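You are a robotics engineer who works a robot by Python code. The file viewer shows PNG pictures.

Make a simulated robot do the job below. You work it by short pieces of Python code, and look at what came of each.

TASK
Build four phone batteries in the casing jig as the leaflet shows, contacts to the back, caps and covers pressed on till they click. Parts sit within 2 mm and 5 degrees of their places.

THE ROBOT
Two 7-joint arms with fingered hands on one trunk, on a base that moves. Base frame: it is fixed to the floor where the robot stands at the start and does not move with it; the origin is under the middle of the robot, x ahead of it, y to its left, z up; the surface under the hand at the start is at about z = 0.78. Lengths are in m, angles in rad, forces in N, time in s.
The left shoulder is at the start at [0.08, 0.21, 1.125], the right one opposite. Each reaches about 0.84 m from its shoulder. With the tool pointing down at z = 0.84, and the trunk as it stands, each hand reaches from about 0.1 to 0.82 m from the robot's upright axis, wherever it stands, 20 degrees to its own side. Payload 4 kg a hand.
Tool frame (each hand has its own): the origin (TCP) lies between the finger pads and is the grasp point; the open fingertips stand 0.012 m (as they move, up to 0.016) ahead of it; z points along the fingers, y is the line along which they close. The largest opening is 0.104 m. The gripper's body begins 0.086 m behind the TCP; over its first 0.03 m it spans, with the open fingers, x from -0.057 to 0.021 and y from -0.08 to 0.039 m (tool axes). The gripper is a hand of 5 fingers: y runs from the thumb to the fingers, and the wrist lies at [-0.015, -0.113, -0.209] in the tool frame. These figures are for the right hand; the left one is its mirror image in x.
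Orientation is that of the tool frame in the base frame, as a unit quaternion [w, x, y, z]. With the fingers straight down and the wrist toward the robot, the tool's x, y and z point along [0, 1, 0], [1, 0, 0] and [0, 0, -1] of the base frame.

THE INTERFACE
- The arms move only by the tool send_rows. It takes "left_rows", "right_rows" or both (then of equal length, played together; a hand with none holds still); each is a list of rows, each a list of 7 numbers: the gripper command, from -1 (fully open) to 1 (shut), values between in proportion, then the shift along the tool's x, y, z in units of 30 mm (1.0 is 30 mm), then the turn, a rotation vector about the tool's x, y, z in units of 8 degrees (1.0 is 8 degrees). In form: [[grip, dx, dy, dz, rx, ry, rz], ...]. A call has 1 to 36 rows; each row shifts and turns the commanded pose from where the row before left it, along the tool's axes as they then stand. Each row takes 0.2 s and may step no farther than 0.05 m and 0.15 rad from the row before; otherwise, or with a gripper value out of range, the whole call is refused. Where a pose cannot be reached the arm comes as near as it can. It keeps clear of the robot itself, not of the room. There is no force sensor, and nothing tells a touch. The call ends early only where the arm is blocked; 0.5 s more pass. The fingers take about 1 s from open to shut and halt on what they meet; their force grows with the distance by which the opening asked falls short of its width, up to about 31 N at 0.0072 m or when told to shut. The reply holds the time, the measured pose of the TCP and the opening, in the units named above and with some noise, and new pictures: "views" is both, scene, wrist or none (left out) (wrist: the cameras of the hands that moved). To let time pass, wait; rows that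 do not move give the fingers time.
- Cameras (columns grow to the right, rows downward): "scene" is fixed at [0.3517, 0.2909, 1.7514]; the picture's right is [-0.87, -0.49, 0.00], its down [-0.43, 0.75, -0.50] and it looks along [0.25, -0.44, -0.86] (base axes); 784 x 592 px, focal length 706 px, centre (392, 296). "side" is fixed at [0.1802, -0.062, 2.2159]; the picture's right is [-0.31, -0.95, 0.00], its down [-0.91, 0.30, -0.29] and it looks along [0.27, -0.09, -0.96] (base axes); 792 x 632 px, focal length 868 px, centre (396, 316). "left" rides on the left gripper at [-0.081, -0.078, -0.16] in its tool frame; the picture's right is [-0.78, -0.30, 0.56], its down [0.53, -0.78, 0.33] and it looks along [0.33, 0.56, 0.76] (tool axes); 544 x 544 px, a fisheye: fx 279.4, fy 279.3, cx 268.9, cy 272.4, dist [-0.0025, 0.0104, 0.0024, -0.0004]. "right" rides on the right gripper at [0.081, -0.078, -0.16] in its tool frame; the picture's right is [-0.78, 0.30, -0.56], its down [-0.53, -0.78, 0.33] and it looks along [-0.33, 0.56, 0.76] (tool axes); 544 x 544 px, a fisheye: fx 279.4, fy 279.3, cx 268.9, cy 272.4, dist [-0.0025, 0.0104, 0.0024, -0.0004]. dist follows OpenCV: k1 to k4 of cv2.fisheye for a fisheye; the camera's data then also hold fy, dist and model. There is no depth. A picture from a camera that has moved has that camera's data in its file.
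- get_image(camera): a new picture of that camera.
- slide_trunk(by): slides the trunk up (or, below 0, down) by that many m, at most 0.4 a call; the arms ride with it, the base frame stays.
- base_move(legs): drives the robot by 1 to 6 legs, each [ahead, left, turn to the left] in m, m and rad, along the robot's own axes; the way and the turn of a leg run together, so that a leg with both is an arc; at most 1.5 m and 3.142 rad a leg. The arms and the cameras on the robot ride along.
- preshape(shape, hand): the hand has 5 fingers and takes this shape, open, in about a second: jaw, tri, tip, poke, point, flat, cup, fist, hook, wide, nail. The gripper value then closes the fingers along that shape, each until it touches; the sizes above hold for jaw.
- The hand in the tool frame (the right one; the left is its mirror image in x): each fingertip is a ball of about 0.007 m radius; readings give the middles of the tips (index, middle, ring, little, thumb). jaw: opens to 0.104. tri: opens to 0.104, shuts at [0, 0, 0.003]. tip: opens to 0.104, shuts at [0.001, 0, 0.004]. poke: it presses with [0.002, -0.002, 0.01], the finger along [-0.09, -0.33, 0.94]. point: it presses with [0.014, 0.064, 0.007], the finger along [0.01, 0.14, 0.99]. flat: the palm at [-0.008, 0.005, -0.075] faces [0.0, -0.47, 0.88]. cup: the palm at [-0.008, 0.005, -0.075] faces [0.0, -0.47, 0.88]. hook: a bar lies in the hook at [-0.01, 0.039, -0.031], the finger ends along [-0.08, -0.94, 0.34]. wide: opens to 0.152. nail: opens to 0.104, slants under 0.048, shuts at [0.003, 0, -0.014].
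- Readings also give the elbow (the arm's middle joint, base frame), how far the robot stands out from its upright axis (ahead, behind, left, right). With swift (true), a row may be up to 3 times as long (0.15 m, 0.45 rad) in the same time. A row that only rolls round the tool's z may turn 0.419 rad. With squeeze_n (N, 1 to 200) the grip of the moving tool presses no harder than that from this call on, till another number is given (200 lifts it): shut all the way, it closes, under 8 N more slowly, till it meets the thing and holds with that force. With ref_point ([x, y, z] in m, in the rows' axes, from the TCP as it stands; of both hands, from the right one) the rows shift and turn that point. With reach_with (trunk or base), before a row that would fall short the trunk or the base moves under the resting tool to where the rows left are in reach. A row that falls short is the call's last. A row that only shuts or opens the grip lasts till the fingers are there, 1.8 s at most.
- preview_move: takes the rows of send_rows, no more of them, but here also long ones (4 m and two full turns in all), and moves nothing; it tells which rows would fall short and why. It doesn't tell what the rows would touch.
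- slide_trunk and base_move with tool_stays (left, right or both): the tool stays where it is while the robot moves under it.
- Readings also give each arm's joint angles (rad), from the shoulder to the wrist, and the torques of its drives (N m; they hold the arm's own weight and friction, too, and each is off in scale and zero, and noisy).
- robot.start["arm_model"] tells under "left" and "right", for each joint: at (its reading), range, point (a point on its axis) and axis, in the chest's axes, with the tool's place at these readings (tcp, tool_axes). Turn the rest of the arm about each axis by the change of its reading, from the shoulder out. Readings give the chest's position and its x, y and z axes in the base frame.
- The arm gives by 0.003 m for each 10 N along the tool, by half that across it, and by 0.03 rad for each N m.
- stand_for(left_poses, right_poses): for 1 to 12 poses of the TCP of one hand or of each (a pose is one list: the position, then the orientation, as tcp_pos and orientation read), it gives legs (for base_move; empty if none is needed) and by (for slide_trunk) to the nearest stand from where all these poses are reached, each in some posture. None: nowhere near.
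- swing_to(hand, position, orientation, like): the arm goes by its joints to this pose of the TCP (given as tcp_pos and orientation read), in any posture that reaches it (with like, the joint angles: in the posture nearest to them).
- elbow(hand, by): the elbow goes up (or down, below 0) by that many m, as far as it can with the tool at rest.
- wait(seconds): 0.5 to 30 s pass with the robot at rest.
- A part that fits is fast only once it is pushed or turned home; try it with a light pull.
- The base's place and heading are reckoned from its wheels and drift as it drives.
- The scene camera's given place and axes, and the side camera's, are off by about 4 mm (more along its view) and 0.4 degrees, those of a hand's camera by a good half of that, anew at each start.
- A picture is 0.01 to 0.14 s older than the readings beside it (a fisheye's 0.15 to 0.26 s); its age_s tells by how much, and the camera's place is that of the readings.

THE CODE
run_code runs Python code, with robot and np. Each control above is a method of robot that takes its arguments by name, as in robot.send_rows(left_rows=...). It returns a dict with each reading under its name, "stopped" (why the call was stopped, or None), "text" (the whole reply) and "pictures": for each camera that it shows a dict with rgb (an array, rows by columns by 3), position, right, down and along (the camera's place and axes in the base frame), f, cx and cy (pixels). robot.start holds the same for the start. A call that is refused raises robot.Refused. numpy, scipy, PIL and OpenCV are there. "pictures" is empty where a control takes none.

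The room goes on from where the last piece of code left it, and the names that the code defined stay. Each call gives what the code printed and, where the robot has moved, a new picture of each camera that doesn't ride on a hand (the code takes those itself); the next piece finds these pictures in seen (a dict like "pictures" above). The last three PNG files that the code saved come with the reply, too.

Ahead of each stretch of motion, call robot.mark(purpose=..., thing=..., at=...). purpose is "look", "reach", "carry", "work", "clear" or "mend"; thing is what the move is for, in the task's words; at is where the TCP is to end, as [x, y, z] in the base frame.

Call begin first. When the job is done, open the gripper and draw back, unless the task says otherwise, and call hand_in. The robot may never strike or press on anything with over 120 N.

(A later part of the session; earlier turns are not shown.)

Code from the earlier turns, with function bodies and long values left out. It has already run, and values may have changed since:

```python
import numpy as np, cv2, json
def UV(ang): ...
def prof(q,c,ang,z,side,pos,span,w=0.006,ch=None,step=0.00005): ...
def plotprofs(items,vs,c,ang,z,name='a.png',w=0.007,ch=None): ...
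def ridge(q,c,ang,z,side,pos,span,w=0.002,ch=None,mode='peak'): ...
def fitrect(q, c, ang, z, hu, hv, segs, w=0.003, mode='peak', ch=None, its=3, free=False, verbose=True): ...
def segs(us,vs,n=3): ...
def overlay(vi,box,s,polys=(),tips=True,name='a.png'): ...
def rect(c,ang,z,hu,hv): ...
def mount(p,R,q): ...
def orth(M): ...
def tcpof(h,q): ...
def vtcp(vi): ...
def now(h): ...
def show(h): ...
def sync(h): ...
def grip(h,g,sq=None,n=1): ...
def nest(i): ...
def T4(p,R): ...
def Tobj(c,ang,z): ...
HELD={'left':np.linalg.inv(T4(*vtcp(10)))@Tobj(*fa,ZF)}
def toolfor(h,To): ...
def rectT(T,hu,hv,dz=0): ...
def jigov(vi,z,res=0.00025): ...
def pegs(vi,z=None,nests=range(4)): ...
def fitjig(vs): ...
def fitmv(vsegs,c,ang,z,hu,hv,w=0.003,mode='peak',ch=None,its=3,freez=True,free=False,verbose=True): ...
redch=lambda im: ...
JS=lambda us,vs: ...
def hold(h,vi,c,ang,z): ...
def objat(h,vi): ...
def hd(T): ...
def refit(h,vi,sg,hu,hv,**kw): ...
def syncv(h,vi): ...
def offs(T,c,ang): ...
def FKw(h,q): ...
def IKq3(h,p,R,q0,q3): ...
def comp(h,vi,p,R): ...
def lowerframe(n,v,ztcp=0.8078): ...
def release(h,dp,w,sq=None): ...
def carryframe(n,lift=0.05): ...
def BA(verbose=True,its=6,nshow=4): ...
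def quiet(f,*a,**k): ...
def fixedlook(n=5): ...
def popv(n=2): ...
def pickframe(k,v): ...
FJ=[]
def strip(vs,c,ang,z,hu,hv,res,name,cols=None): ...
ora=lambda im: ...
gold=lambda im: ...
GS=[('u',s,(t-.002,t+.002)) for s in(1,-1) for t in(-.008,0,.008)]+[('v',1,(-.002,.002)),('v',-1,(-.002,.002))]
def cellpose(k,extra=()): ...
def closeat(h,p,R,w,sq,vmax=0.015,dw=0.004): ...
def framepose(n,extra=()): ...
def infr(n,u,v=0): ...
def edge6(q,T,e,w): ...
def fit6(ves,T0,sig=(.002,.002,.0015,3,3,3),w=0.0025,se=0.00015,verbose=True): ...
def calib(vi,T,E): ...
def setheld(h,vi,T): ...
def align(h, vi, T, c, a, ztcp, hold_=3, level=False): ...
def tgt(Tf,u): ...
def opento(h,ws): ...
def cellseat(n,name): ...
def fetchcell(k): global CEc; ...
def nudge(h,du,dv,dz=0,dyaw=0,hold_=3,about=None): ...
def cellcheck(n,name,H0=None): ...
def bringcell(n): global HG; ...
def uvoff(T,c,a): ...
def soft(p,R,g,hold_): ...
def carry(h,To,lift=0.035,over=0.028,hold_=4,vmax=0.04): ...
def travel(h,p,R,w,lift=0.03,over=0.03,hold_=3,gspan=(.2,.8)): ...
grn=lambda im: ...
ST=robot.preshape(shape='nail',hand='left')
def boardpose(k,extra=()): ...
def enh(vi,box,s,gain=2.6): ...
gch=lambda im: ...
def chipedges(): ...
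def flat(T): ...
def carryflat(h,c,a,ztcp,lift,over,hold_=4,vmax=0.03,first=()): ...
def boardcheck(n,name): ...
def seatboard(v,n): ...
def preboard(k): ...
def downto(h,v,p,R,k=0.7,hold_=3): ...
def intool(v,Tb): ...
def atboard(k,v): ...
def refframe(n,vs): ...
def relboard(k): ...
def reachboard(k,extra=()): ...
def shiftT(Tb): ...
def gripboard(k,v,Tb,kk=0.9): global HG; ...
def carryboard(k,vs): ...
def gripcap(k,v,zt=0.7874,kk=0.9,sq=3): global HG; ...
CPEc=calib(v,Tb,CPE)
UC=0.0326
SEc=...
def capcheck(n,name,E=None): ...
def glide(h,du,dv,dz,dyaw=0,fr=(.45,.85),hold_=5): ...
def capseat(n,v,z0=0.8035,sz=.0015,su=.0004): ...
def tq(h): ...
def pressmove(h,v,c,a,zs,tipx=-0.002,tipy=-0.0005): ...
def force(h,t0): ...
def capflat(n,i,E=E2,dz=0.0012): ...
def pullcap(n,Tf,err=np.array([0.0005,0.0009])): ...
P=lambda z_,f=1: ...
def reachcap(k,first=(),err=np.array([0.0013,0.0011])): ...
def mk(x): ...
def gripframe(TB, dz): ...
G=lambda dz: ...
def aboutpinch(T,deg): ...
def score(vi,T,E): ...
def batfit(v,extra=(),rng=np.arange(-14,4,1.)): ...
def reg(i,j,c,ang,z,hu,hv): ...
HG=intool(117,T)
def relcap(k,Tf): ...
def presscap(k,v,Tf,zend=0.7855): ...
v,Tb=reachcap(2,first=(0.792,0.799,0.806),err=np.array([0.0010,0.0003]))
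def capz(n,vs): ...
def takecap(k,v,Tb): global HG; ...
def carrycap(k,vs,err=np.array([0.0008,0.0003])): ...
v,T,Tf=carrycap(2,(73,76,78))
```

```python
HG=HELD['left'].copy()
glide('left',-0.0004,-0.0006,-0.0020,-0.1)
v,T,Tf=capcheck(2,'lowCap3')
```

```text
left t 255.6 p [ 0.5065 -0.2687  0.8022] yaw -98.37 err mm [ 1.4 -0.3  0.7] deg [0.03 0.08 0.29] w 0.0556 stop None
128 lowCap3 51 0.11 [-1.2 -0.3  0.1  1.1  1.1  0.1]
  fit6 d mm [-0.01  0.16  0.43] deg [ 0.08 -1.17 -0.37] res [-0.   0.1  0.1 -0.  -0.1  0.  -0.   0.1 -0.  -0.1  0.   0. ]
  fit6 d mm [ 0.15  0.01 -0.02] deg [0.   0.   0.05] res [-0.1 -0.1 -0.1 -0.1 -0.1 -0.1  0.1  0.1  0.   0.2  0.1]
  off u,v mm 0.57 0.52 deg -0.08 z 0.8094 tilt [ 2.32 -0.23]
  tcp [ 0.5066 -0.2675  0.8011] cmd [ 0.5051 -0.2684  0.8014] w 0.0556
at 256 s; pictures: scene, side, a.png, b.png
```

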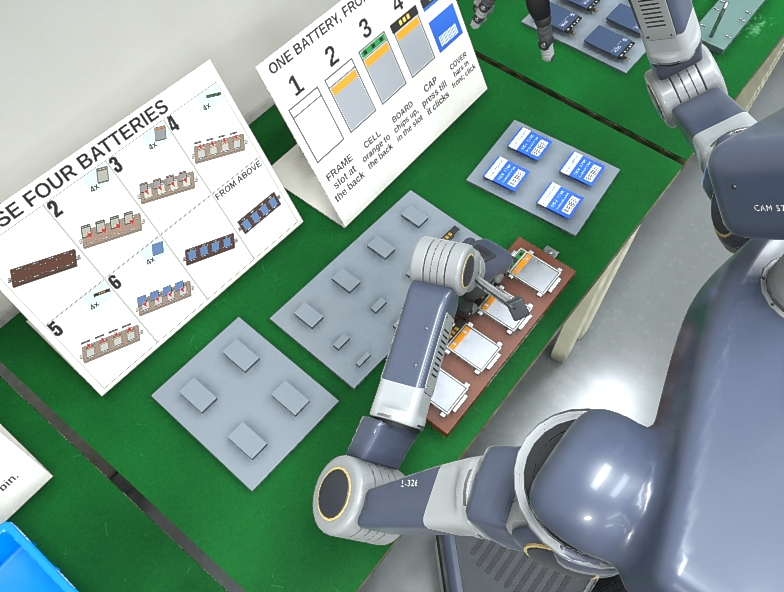

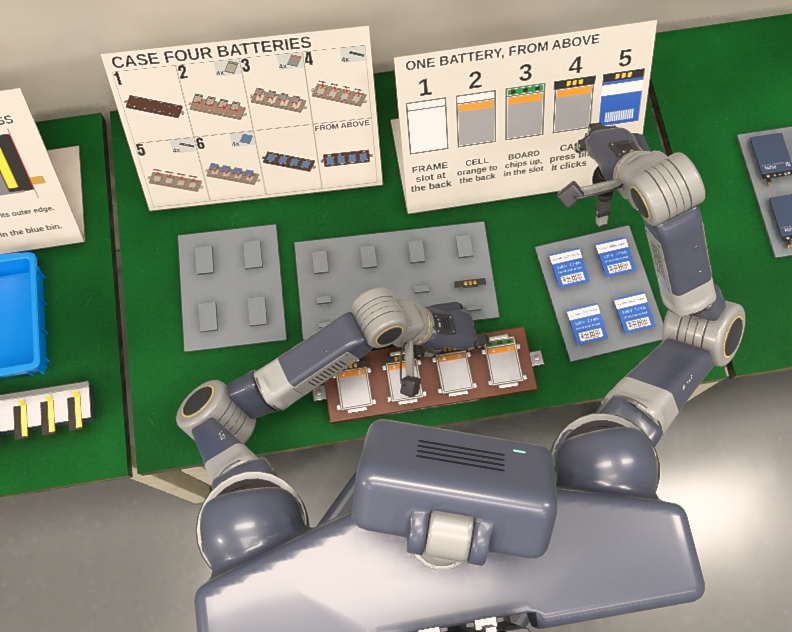

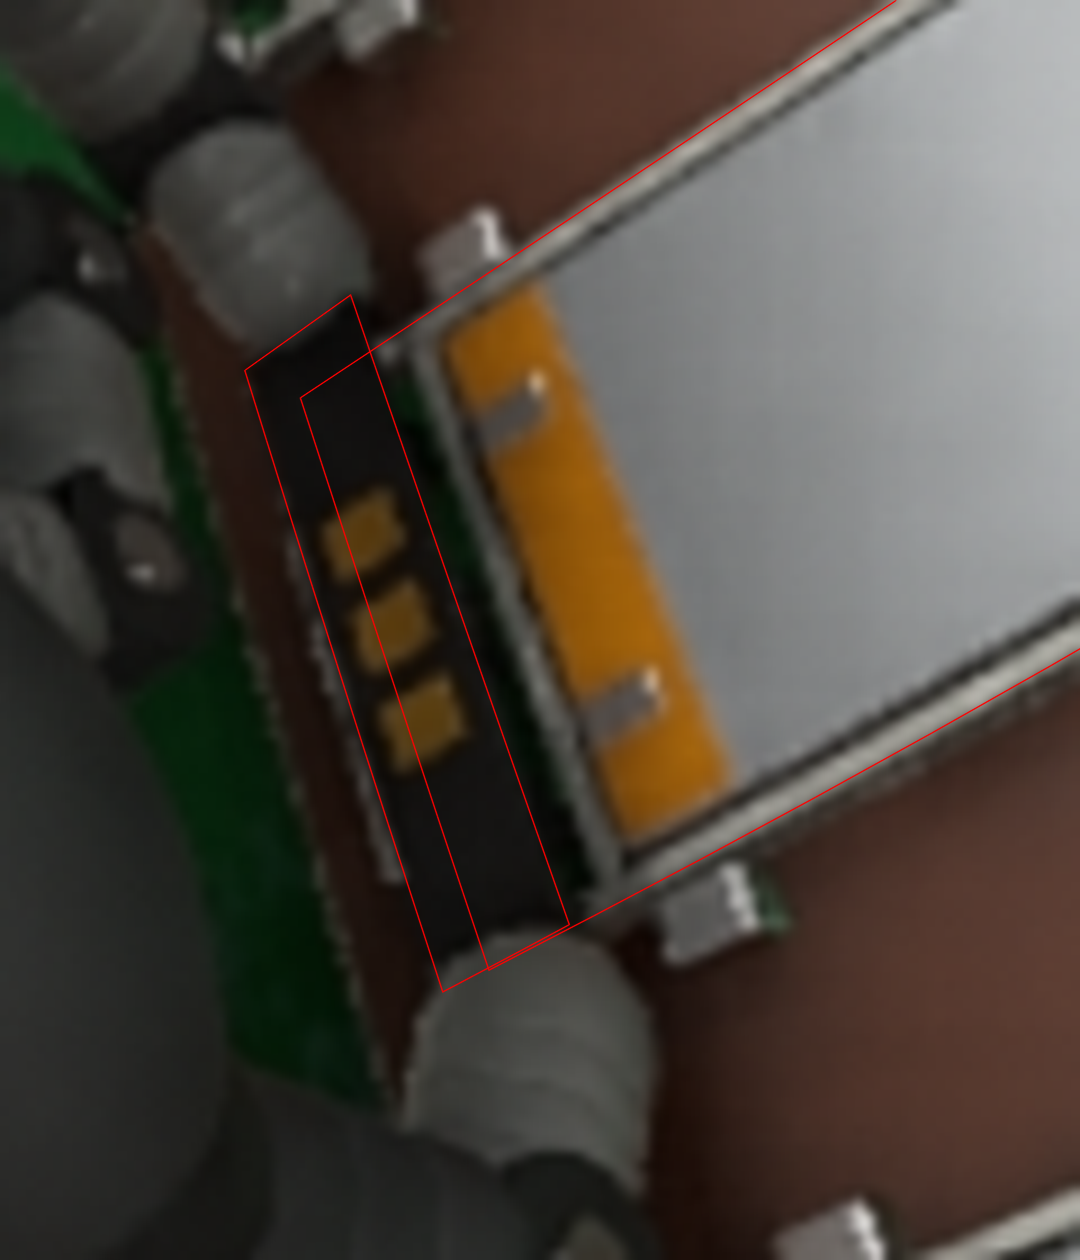

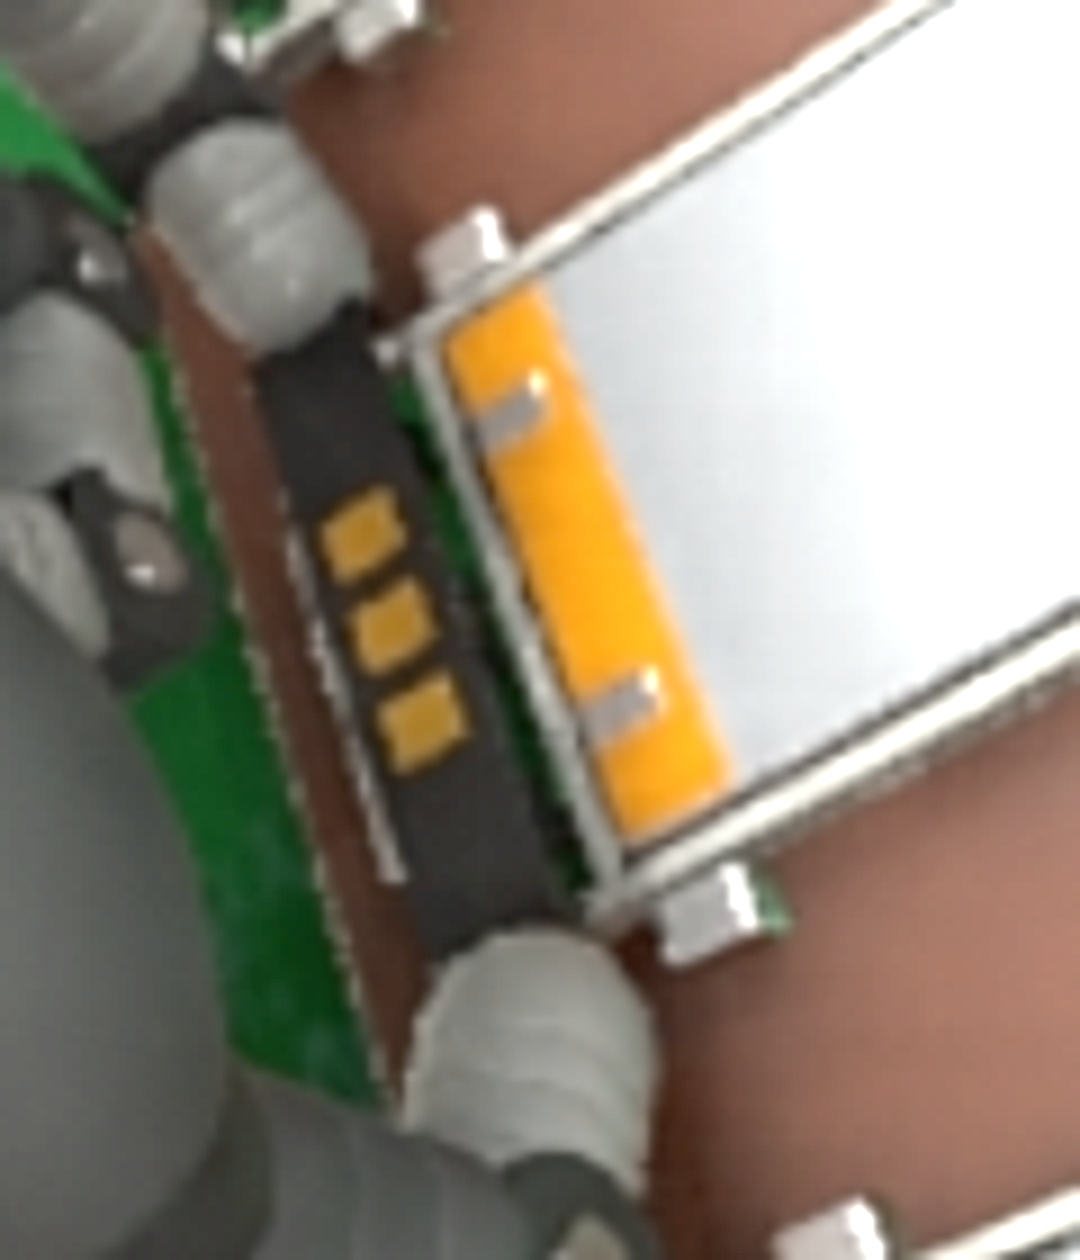

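```python
HG=HELD['left'].copy()
glide('left',-0.0004,-0.0006,-0.0014,0)
v,T,Tf=capcheck(2,'lowCap3b')
```

```text
left t 256.7 p [ 0.5061 -0.2672  0.7999] yaw -98.38 err mm [ 1.5  1.8 -0.1] deg [0.13 0.14 0.28] w 0.0556 stop None
129 lowCap3b 51 0.09 [ 0.7 -1.9  0.4 -0.2 -0.5  0.1]
  fit6 d mm [-0.03  0.02  0.07] deg [-0.06  0.22 -0.23] res [ 0.  -0.   0.   0.  -0.1  0.1 -0.   0.1 -0.1 -0.1  0.   0. ]
  fit6 d mm [ 0.15  0.27 -0.02] deg [ 0.    0.   -0.02] res [-0.1 -0.  -0.1 -0.1 -0.1 -0.   0.1  0.1  0.1  0.3  0.2]
  off u,v mm 0.12 -0.18 deg -0.29 z 0.8087 tilt [ 2.58 -0.17]
  tcp [ 0.5062 -0.2679  0.8003] cmd [ 0.5046 -0.2689  0.8   ] w 0.0556
at 257 s; pictures: scene, side, a.png, b.png
```

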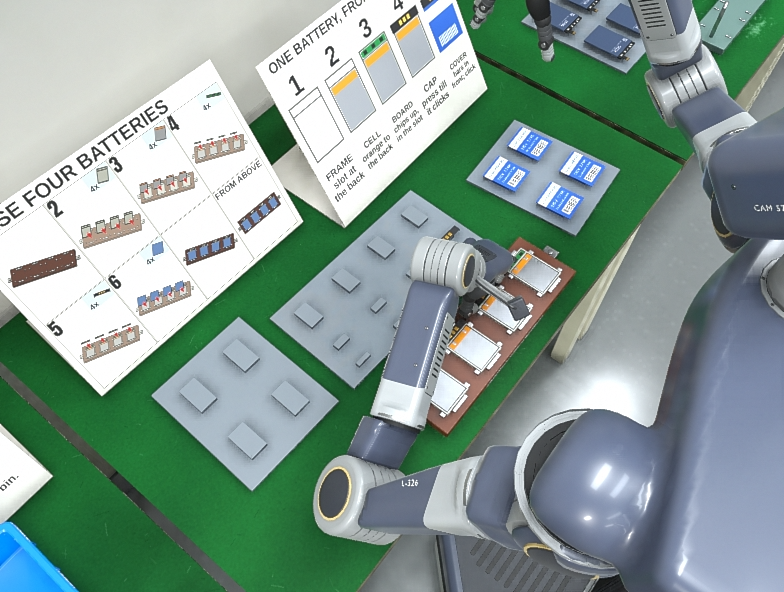

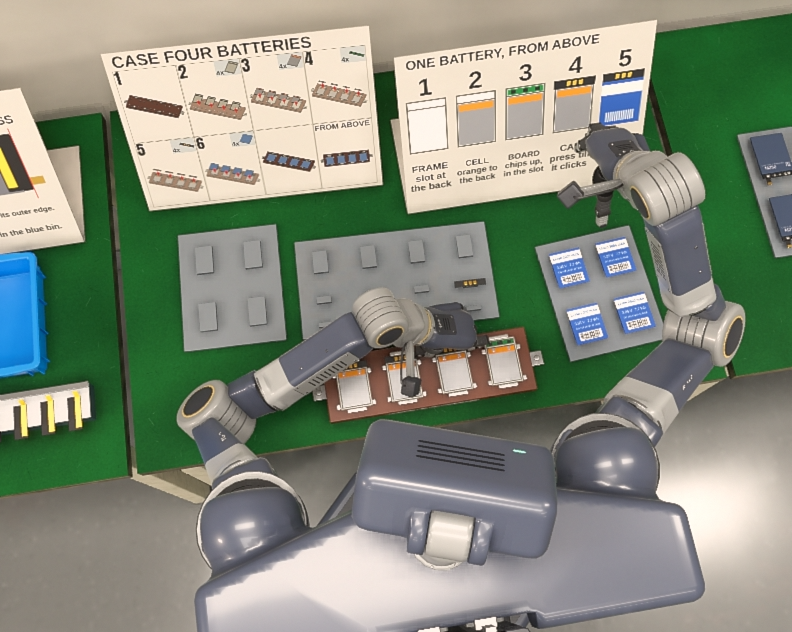

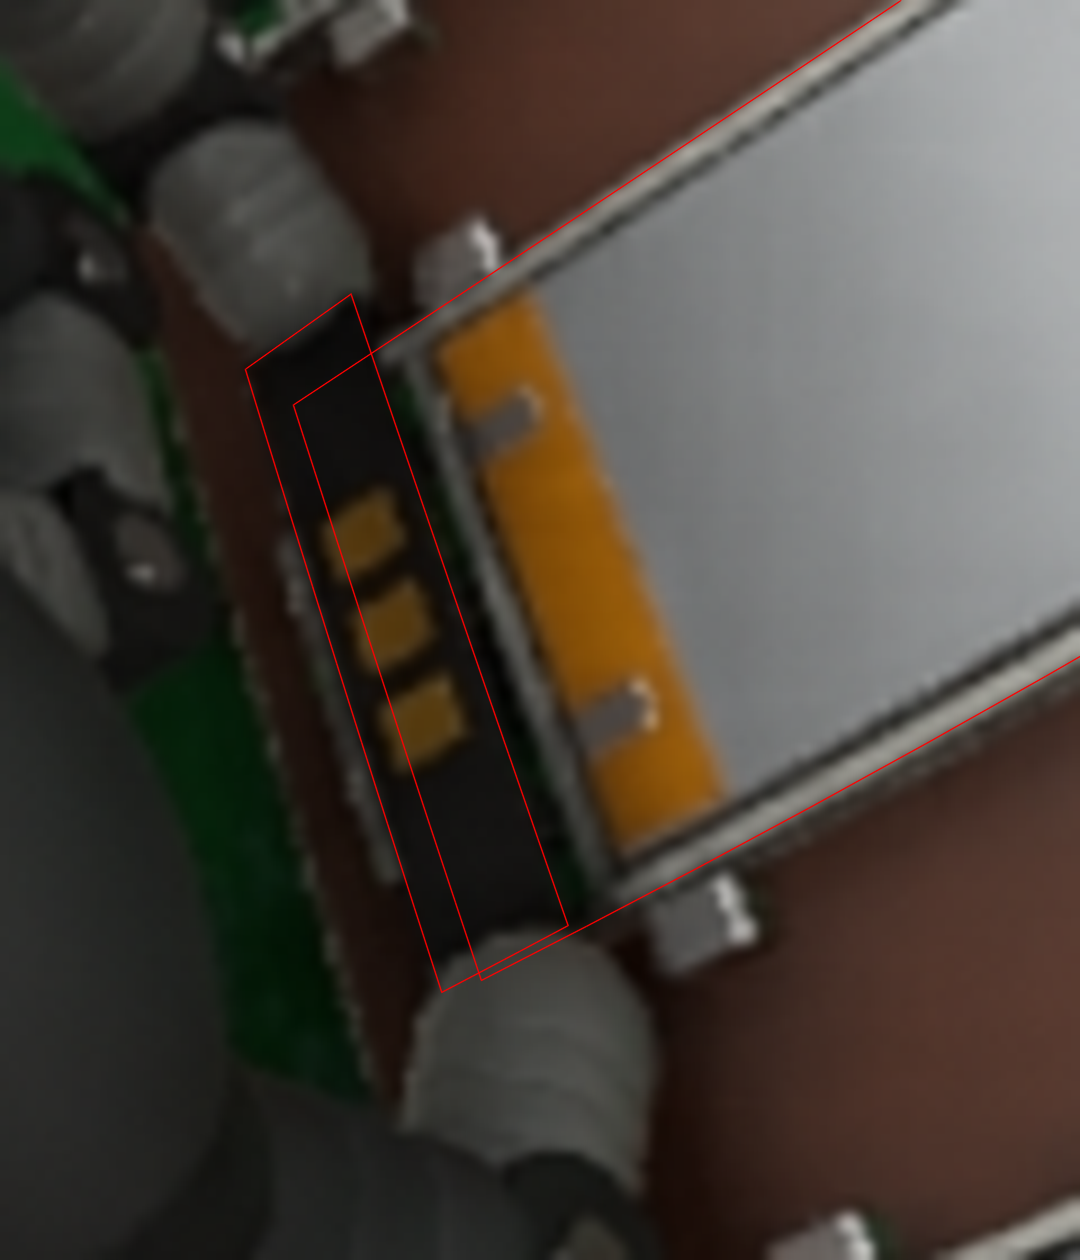

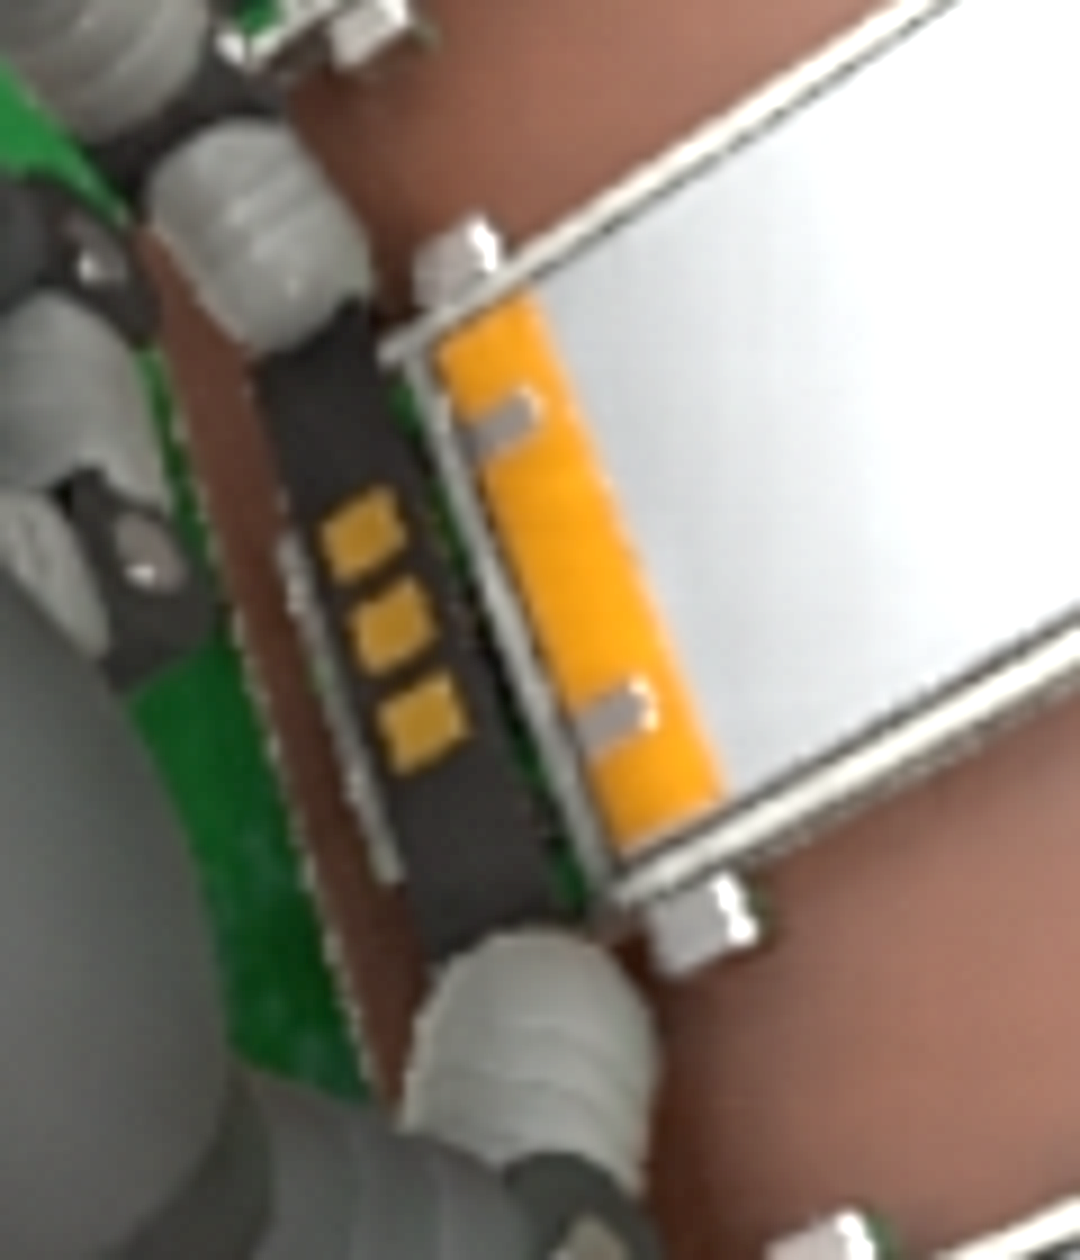

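```python
glide('left',0,0.0001,-0.0033,0.1,fr=(.35,.67))
v,T,Tf=capcheck(2,'inCap3',SEc[:8]); print(ST['left_fingertips'])
```

```text
left t 258.2 p [ 0.5065 -0.2693  0.7969] yaw -98.33 err mm [ 1.8 -0.4  0.2] deg [0.17 0.12 0.23] w 0.0556 stop None
130 inCap3 49 0.08 [ 1.2 -1.   0.7  1.   0.3 -0.4]
  fit6 d mm [-0.03  0.1   0.13] deg [-0.58 -0.05 -0.4 ] res [-0.1  0.   0.1 -0.1 -0.1  0.1  0.   0.  -0.1 -0.1 -0.   0.1]
  fit6 d mm [ 0.17 -0.04 -0.01] deg [ 0.   -0.    0.04] res [-0.  -0.  -0.1  0.1  0.1  0.1  0.1 -0. ]
  off u,v mm -0.07 -0.73 deg -0.52 z 0.8051 tilt [2.4  0.33]
  tcp [ 0.5059 -0.2688  0.7967] cmd [ 0.5046 -0.2688  0.7967] w 0.0556
[[0.0, 0.0324, -0.0087], [0.0086, -0.004, -0.0533], [0.0252, -0.0059, -0.0603], [0.0372, -0.0068, -0.0661], [0.0006, -0.0337, -0.009]]
at 258 s; pictures: scene, side, a.png, b.png
```

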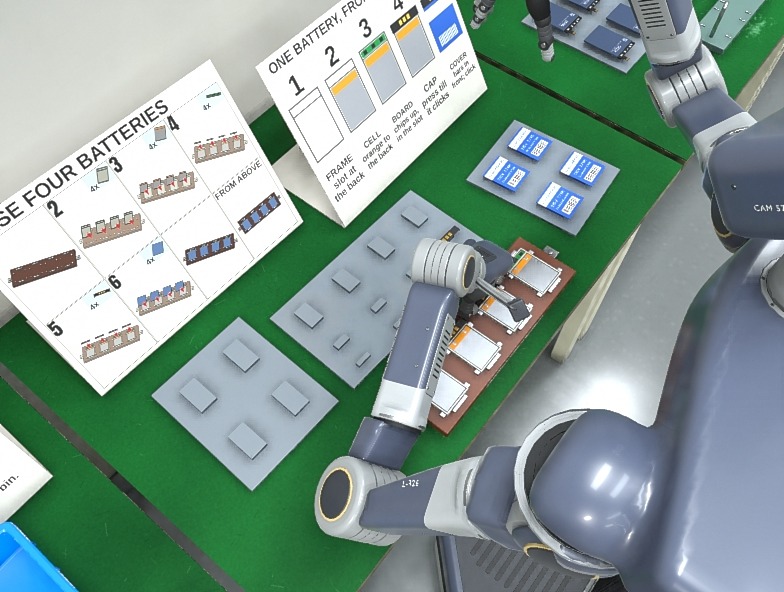

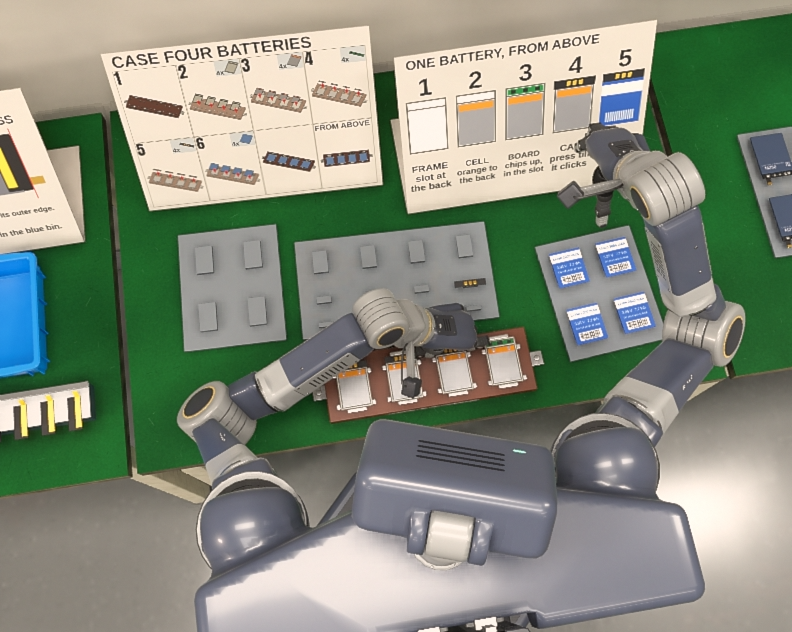

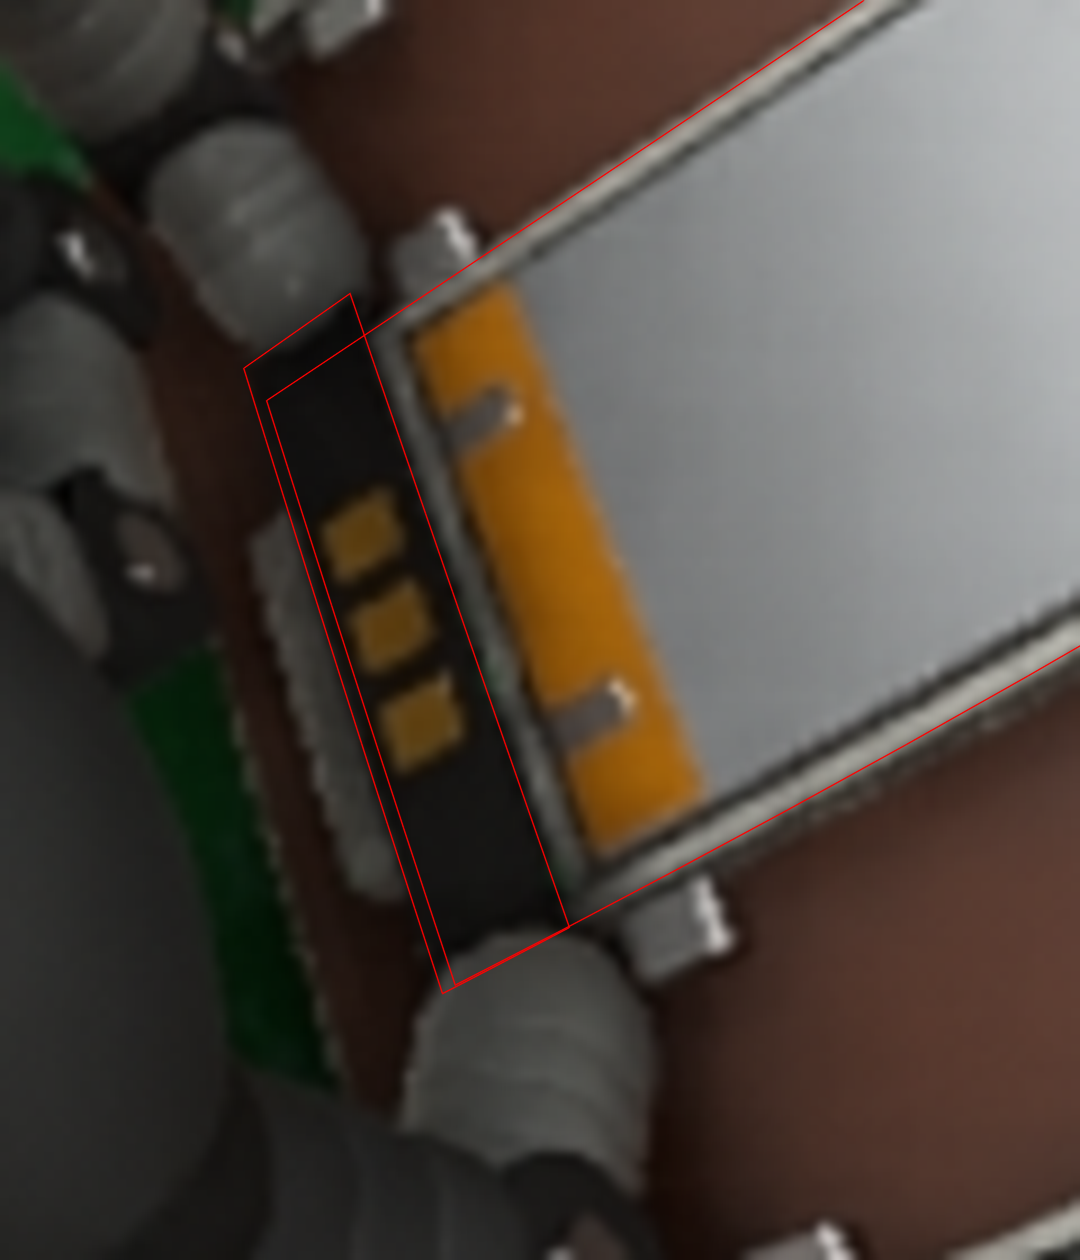

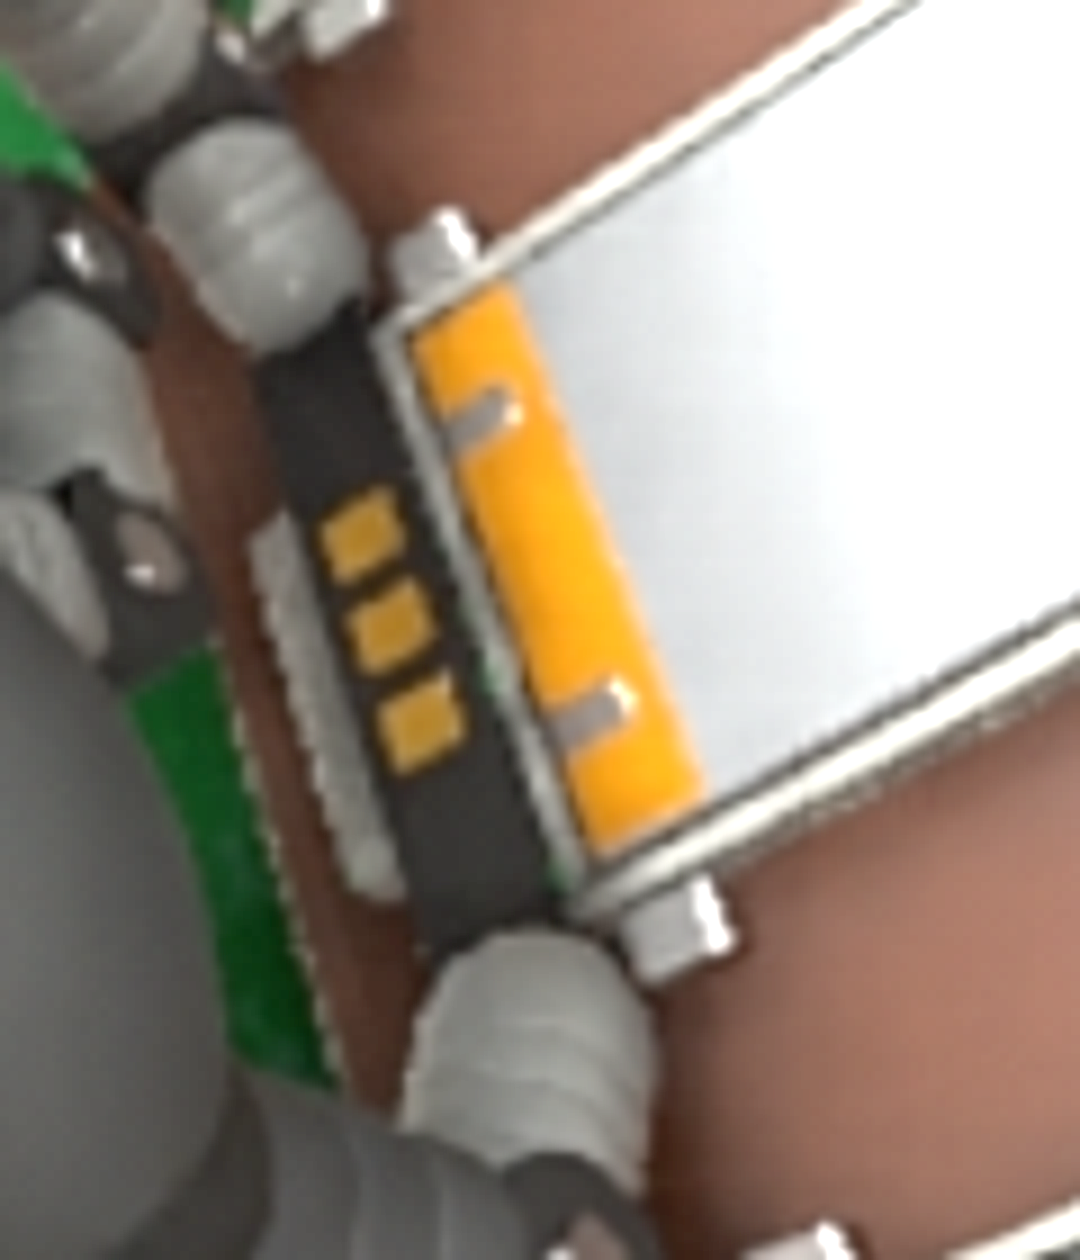

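```python
v,T,Tf=relcap(2,Tf)
```

```text
left t 261.7 p [ 0.5072 -0.2692  0.8019] yaw -98.43 err mm [ 0.1  0.8 -0.6] deg [0.2  0.06 0.14] w 0.0296 stop None
131 relCap3 51 0.1 [ 1.1 -2.4 -1.6 -0.1  0.1  0.3]
  fit6 d mm [-0.47 -0.21 -0.01] deg [ 0.   -0.   -0.24] res [-0.1 -0.1 -0.2  0.1  0.1  0.  -0.   0. ]
  fit6 d mm [-0.2  -0.26  0.75] deg [0.55 1.35 0.1 ] res [-1.   0.1  0.   0.  -0.1  0.  -0.   0.  -1.   0.1 -0.2  0.1]
  off u,v mm -0.2 -0.26 deg 0.11 z 0.8055 tilt [ 1.25 -0.75]
  tcp [ 0.5076 -0.2697  0.802 ] cmd [ 0.5071 -0.27    0.8025] w 0.0296 [-0.0019, 0.0216, -0.0141] [-0.0022, -0.0232, -0.0144]
  off u,v mm 0.6 -1.0 deg -0.1 z 0.8041 tilt [-0. -0.]
at 262 s; pictures: scene, side, a.png, b.png
```

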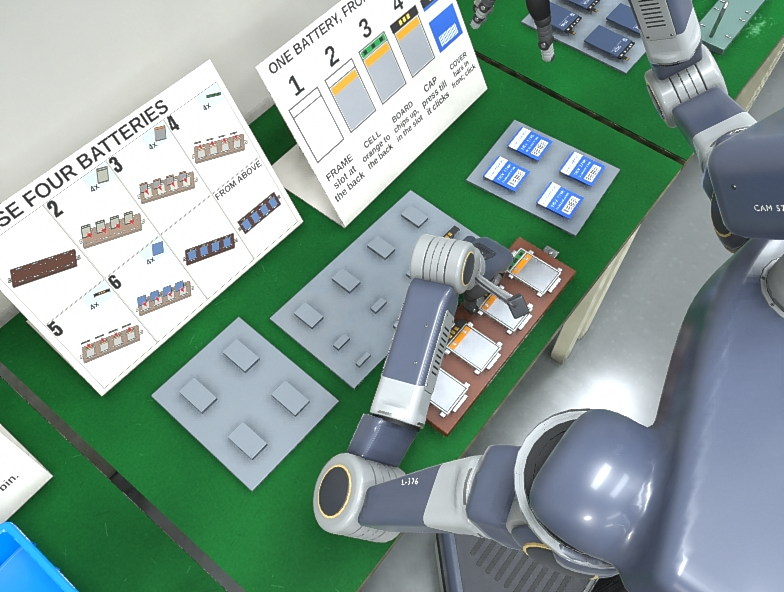

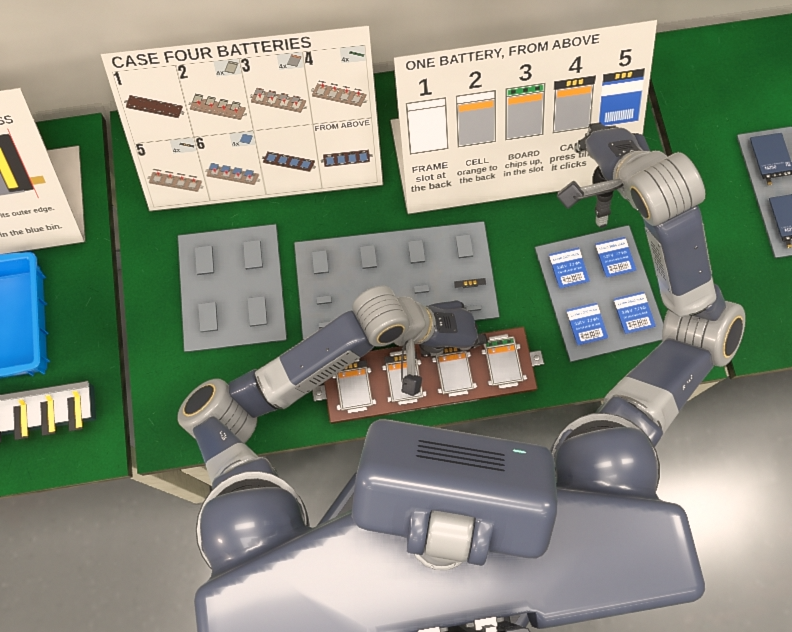

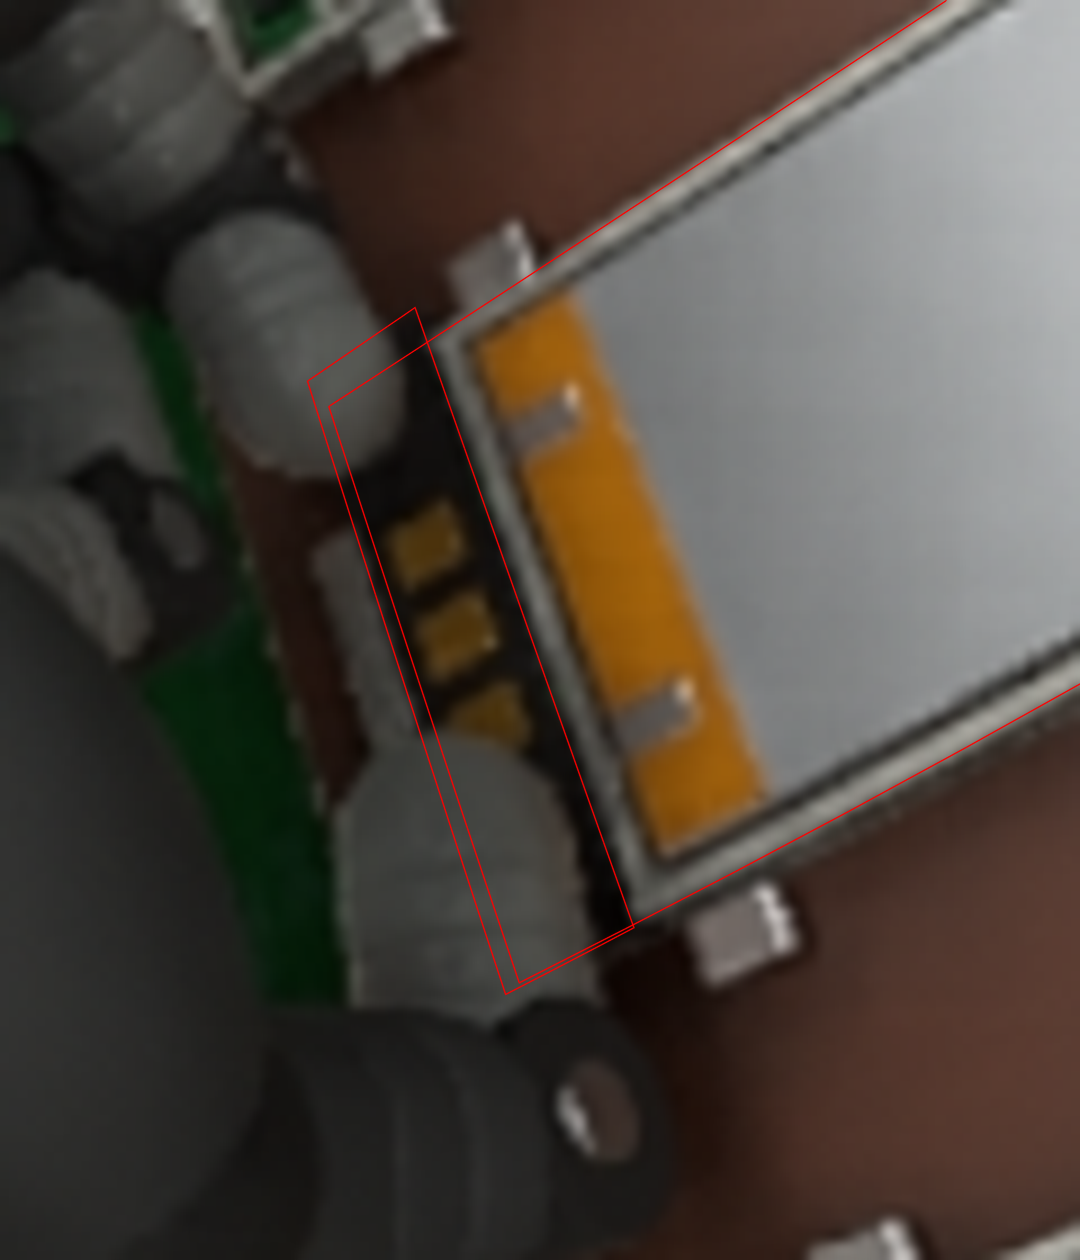

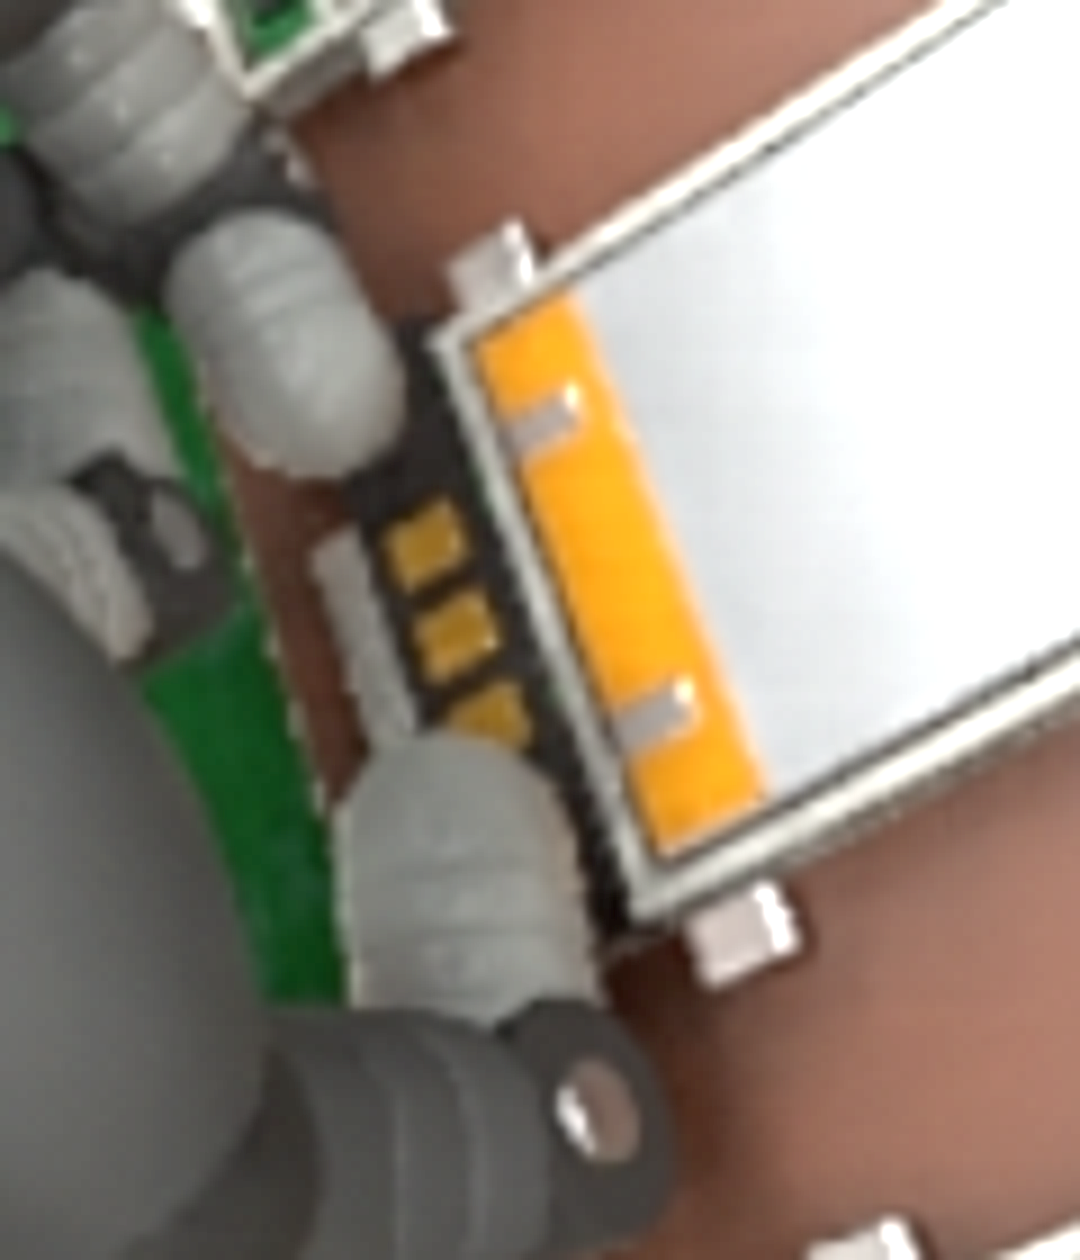

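```python
v,T,Tf=presscap(2,v,Tf)
```

```text
left t 264.1 p [ 0.5073 -0.271   0.7946] yaw -98.24 err mm [ 0.2 -0.9  9.1] deg [-0.5   0.02  0.33] w 0.0301 stop None
132 prsCap3 51 0.11 [-0.4 -0.8  0.2  0.3  0.5 -0.8]
  fit6 d mm [-0.29 -0.41 -0.01] deg [ 0.   -0.   -0.25] res [-0.  -0.1 -0.2  0.2  0.1 -0.  -0.  -0. ]
  fit6 d mm [-0.42 -0.41 -0.36] deg [-0.1   1.98  0.34] res [-0.3 -0.   0.1 -0.1  0.1  0.1  0.3 -0.1 -0.2 -0.  -0.1  0.4]
  off u,v mm -0.42 -0.41 deg 0.34 z 0.8037 tilt [ 1.97 -0.2 ]
  tcp [ 0.5074 -0.27    0.7949] cmd [ 0.5071 -0.2701  0.7855] w 0.0301 [-0.002, 0.0214, -0.0147] [-0.0022, -0.0232, -0.0144]
  F [  1.3  -3.4 -22.4] Fz only -20.9 res [-0.06 -0.02  0.1  -0.08  0.08 -0.08 -0.03]
  off u,v mm -0.6 -0.18 deg 0.44 z 0.8041 tilt [-0. -0.]
at 264 s; pictures: scene, side, a.png, b.png
```

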